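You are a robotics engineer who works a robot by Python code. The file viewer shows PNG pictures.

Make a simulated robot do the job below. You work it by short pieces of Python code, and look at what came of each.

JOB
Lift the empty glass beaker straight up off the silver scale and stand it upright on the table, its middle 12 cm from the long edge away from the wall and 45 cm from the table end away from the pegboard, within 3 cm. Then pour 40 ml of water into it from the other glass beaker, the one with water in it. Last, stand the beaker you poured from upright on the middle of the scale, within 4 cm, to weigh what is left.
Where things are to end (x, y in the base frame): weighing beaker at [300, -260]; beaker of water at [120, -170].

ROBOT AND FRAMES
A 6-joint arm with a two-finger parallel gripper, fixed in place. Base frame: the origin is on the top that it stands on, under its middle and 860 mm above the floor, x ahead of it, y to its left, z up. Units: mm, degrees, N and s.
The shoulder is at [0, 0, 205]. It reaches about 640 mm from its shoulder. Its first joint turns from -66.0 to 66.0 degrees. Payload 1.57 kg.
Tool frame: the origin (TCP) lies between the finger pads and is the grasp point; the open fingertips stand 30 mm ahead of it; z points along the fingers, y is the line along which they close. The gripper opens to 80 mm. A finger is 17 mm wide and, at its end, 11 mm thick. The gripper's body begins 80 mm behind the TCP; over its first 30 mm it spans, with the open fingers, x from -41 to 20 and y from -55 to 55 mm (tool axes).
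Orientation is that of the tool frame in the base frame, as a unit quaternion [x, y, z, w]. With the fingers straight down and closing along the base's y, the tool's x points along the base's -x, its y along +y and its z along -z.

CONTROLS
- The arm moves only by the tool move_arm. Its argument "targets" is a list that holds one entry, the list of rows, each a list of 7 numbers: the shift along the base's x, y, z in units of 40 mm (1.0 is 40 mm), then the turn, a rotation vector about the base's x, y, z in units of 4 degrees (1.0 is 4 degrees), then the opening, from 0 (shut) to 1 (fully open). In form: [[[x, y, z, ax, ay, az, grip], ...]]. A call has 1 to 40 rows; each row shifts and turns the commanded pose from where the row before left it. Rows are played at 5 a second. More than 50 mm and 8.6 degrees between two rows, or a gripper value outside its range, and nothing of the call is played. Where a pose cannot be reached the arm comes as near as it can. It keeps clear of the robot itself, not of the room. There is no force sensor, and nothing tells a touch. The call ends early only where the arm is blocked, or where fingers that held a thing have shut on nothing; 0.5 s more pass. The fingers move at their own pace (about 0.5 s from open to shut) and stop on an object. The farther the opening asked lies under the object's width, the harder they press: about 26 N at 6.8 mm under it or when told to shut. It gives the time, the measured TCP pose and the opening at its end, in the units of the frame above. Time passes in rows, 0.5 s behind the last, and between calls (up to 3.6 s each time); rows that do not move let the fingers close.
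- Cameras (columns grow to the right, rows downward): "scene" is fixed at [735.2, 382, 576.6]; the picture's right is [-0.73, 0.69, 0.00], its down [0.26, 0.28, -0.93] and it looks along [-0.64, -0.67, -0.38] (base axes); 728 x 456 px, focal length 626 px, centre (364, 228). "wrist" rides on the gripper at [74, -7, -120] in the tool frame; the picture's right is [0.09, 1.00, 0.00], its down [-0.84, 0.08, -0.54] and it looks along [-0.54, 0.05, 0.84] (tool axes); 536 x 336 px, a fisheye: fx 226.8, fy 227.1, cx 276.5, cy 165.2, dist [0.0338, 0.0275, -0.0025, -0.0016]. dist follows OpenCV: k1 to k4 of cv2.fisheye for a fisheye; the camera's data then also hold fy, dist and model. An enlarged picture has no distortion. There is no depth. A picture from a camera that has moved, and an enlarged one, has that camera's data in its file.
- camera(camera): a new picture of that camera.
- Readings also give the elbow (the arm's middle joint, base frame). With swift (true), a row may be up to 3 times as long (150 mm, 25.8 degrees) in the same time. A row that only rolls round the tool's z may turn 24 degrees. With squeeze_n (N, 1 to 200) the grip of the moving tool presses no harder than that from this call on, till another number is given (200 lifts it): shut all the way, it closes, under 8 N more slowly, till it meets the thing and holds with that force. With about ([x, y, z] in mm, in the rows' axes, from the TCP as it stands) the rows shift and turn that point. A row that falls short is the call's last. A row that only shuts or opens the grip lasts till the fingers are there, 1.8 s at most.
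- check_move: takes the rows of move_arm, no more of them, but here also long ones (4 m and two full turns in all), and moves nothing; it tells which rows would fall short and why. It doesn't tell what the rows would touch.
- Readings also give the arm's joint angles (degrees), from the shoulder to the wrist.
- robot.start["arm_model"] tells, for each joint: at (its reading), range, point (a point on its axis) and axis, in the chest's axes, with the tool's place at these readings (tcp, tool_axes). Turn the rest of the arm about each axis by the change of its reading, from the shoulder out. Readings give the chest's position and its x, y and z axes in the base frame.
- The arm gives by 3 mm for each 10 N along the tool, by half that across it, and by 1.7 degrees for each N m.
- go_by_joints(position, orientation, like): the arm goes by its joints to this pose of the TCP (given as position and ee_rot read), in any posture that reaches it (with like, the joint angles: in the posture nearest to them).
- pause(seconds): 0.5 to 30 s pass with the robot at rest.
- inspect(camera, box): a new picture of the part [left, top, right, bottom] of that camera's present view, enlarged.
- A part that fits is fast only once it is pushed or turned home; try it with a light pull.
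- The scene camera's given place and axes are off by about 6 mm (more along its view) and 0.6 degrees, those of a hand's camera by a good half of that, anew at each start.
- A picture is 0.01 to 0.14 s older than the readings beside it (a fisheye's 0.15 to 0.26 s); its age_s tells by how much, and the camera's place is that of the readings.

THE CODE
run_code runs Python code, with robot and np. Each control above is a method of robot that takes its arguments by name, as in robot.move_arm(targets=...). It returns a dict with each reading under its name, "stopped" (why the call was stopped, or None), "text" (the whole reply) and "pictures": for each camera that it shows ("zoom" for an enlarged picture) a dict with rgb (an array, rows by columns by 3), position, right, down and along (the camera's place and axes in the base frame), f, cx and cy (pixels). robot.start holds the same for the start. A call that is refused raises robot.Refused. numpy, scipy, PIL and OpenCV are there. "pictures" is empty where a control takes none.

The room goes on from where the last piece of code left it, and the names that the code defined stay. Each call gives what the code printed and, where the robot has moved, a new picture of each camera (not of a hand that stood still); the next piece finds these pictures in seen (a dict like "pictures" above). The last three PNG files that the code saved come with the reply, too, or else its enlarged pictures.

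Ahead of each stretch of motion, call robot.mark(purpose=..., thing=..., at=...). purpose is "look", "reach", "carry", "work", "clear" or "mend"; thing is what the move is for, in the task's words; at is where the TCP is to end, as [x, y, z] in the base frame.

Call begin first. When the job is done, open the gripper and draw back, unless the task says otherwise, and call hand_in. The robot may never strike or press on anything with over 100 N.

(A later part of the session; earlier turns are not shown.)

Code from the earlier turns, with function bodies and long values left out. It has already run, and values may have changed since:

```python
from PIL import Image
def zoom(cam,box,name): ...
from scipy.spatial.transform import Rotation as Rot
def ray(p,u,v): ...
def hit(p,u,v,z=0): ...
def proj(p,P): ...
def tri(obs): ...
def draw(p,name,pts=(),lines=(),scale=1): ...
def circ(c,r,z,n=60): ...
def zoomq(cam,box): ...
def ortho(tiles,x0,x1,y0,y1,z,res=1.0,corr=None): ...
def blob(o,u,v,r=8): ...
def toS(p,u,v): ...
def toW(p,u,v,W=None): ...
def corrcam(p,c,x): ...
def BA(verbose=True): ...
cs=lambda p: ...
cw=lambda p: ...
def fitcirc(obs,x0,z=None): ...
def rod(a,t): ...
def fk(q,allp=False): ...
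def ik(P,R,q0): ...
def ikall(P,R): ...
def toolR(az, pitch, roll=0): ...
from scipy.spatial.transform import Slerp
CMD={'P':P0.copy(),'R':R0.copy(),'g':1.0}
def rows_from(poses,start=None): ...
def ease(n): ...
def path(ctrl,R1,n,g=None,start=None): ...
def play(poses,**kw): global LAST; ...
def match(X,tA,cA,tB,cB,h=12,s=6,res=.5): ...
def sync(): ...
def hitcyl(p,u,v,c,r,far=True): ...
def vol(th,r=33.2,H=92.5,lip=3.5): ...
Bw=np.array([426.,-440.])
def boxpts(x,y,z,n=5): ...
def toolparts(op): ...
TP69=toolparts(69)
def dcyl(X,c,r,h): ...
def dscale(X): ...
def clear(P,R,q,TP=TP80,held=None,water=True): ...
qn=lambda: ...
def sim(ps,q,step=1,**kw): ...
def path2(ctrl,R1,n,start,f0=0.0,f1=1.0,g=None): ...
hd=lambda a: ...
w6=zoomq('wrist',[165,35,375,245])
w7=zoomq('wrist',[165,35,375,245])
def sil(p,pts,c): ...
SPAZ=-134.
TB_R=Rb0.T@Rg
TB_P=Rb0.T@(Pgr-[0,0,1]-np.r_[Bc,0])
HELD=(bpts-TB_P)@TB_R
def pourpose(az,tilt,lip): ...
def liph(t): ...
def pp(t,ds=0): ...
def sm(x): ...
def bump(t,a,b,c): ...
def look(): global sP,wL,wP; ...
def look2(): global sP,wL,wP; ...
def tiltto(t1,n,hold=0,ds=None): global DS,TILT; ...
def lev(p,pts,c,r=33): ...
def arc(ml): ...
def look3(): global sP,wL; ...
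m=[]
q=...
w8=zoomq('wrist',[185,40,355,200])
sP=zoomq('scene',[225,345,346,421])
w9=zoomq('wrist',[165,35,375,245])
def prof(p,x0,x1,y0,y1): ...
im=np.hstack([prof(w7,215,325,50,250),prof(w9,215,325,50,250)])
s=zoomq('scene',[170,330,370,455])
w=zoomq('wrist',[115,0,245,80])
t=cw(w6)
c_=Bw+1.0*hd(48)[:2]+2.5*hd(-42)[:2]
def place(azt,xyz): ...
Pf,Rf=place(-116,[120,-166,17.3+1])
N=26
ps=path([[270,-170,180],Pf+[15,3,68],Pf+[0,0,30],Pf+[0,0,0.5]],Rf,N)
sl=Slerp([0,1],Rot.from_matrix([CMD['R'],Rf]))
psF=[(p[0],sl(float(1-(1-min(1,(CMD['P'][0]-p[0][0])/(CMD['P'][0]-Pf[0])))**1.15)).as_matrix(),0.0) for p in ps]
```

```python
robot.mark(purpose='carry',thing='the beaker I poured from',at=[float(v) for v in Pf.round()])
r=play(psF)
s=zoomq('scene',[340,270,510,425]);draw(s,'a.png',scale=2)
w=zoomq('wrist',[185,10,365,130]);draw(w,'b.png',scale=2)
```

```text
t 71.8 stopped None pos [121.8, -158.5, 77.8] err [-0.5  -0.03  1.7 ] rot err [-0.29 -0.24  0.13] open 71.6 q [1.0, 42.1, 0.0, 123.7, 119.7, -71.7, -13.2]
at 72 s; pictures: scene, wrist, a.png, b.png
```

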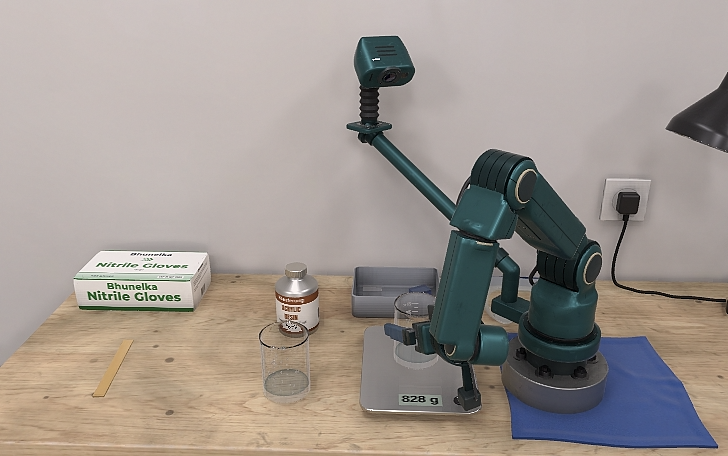

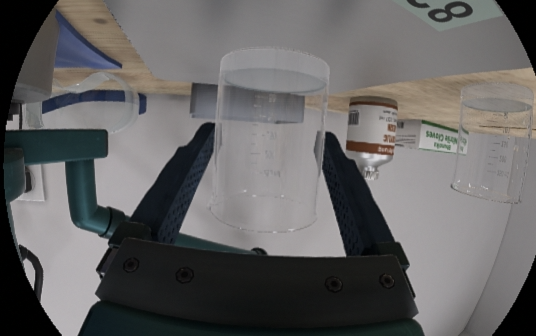

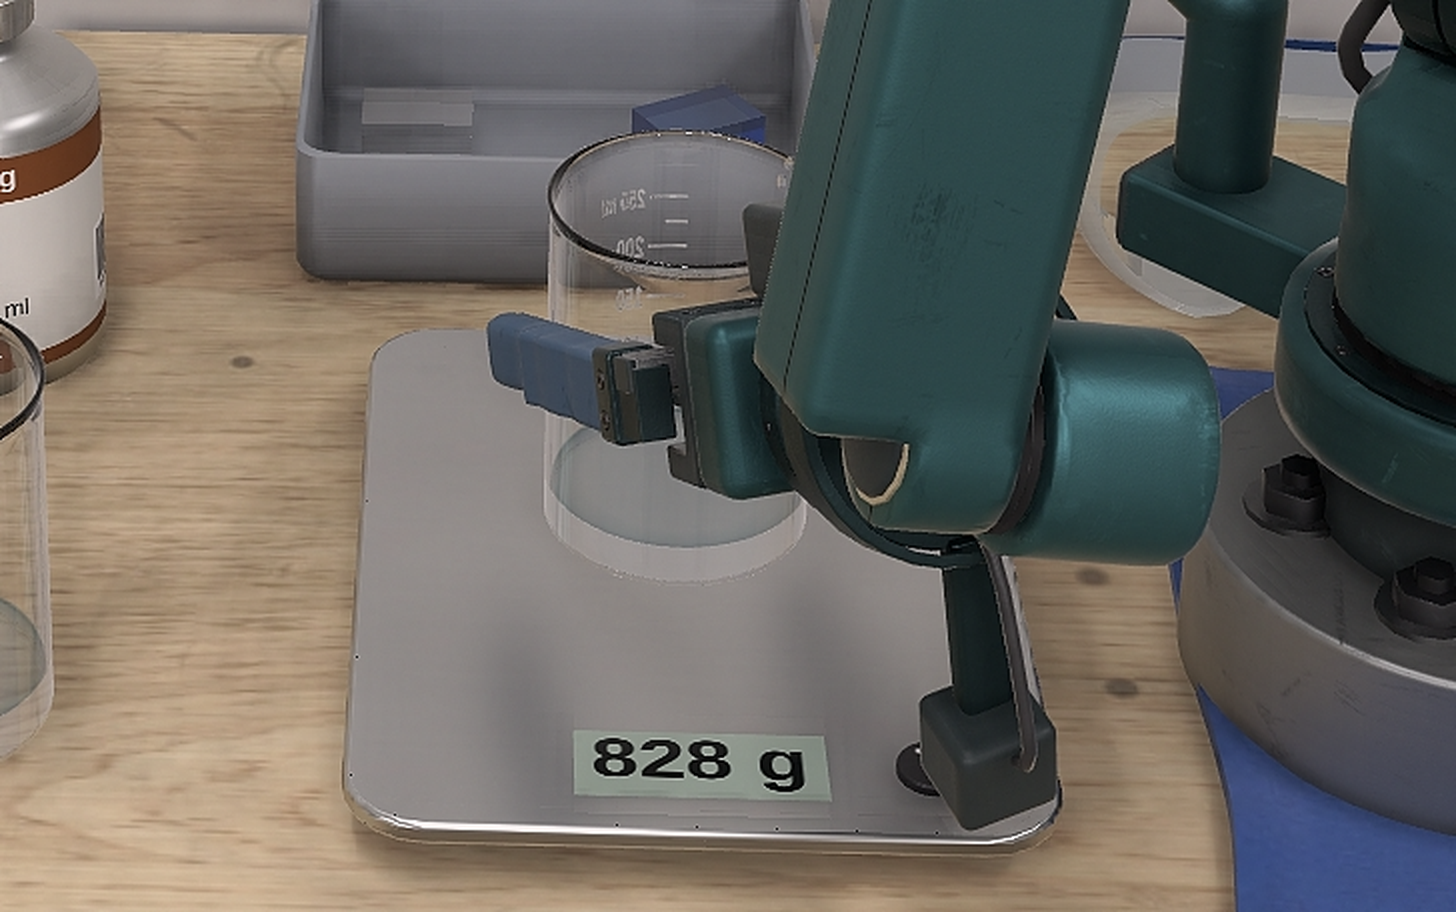

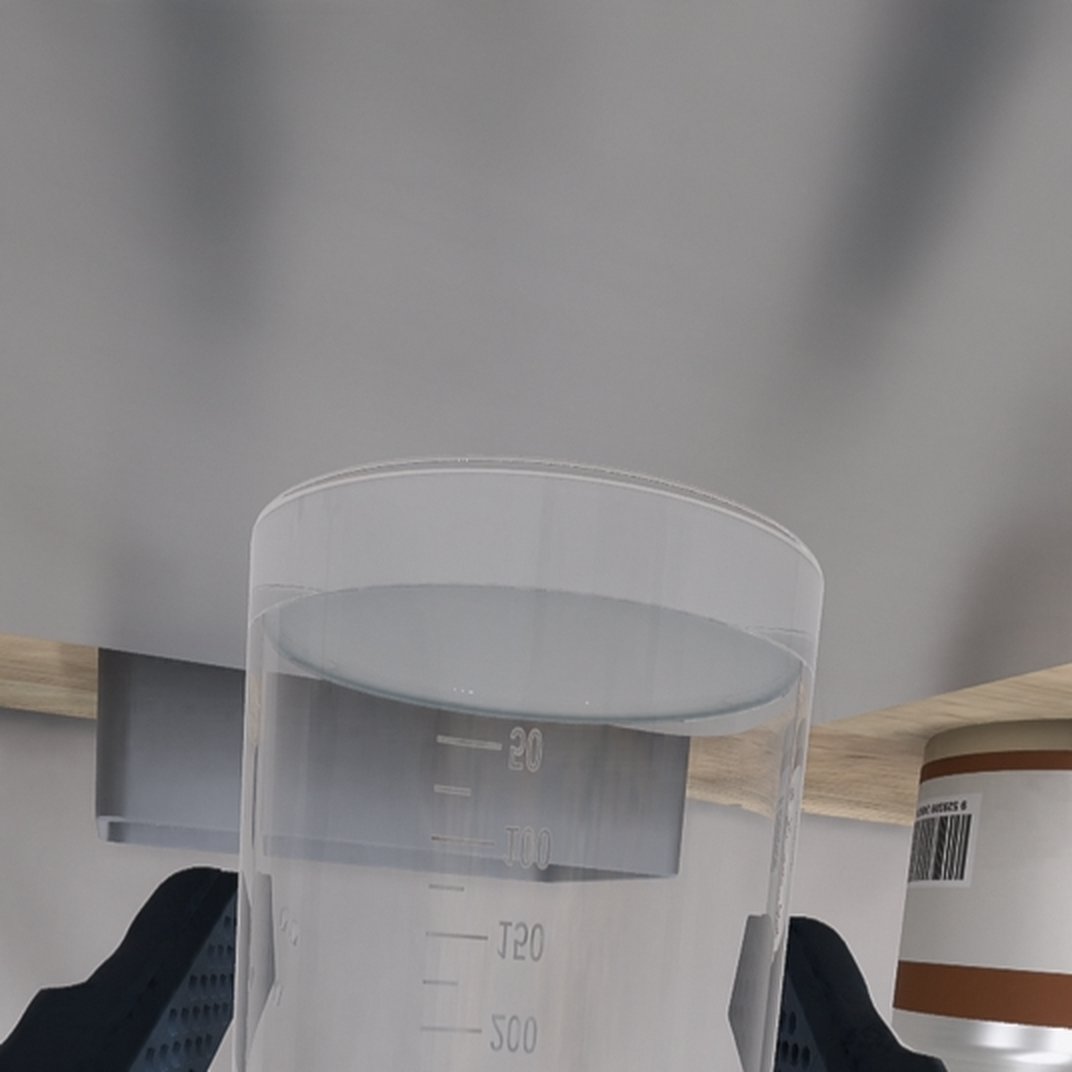

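```python
Pc=CMD['P']+[0,0,2];Pend=Pc-105*Rf[:,2]+[0,0,25]
robot.mark(purpose='clear',thing='the beaker I poured from',at=[float(v) for v in Pend.round()])
st={'P':Pc,'R':Rf,'g':1.0}
ps=[(Pc,Rf,1.0)]*3+path([Pc-65*Rf[:,2],Pend],Rf,10,start=st)
c=robot.check_move(targets=[rows_from(ps)])['text'];print(c);assert c.startswith('every')
r=play(ps)
s=zoomq('scene',[235,275,505,425]);draw(s,'a.png',np.r_[proj(cs(s),circ((120,-170),35,17.3,16)),proj(cs(s),circ((300,-260),35,0,16))],scale=2)
sP=zoomq('scene',[225,345,346,421]);draw(sP,'b.png',proj(cs(sP),np.vstack([arc(m) for m in(0,30,40,50)])))
```

```text
every row is in reach
t 74.8 stopped None pos [163.5, -73.5, 145.5] err [-0.52 -0.56 -1.97] rot err [0.16 0.12 0.22] open 80.1 q [-15.8, 32.3, 0.0, 106.2, 137.3, -94.7, -30.0]
at 75 s; pictures: scene, wrist, a.png, b.png
```

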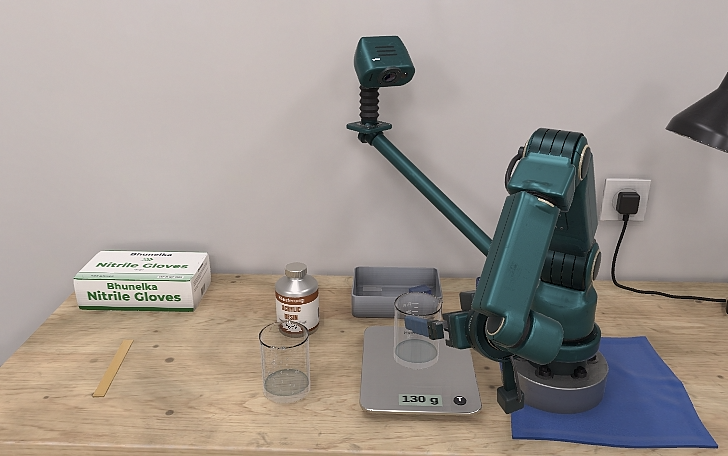

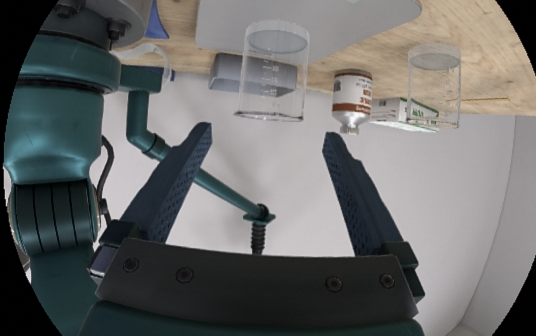

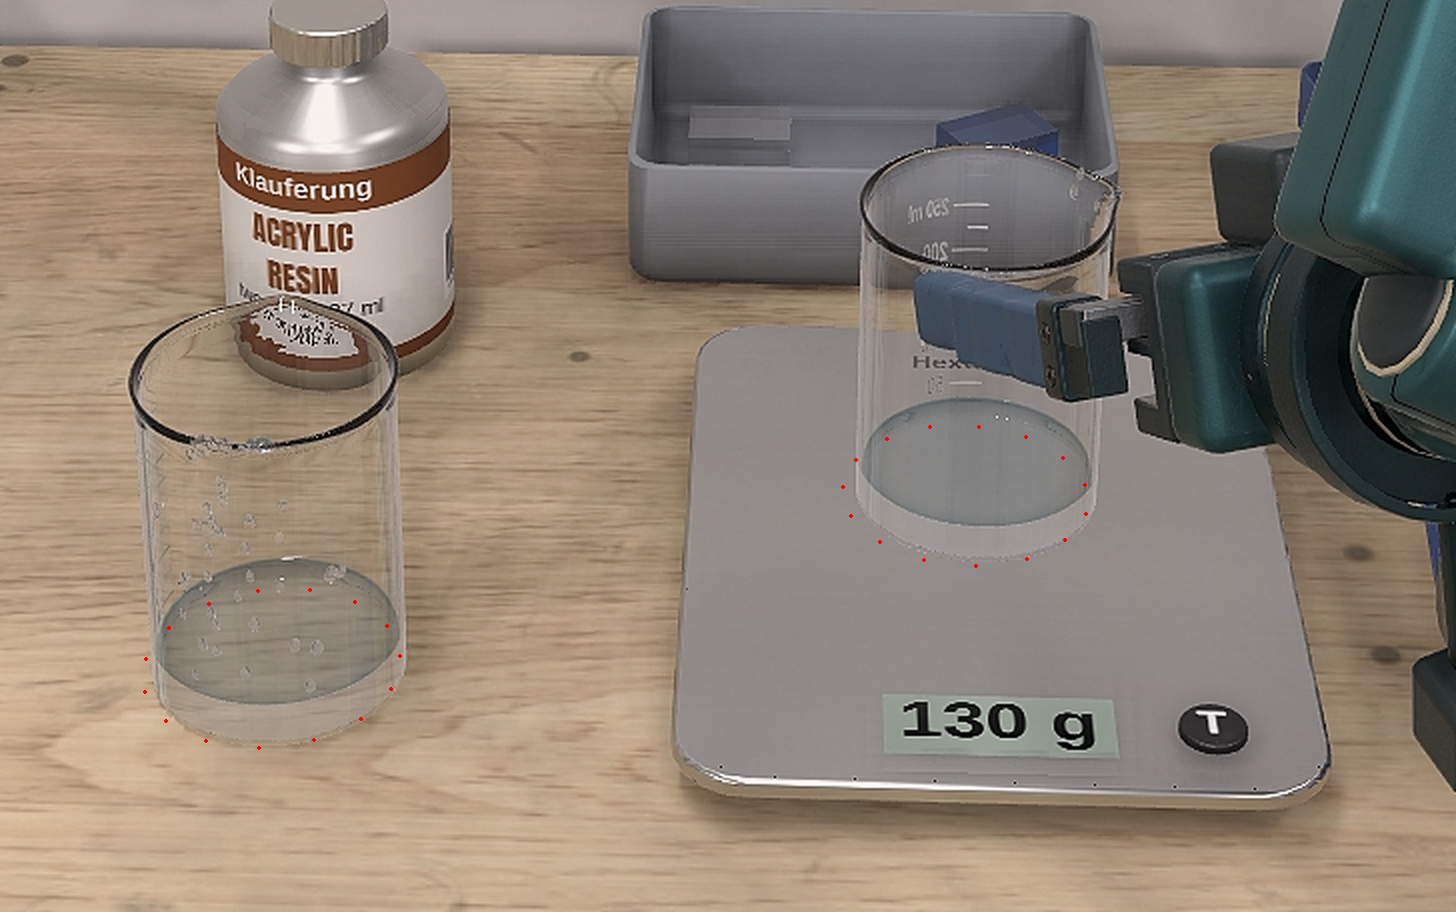

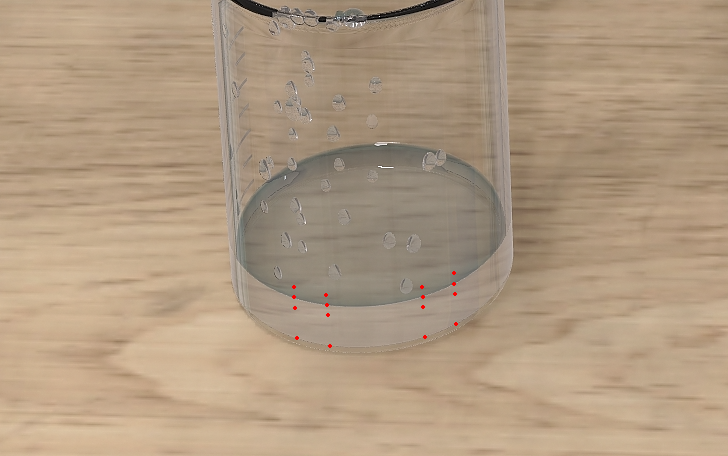

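Request:
hand_in()

```text
Handed in.
```

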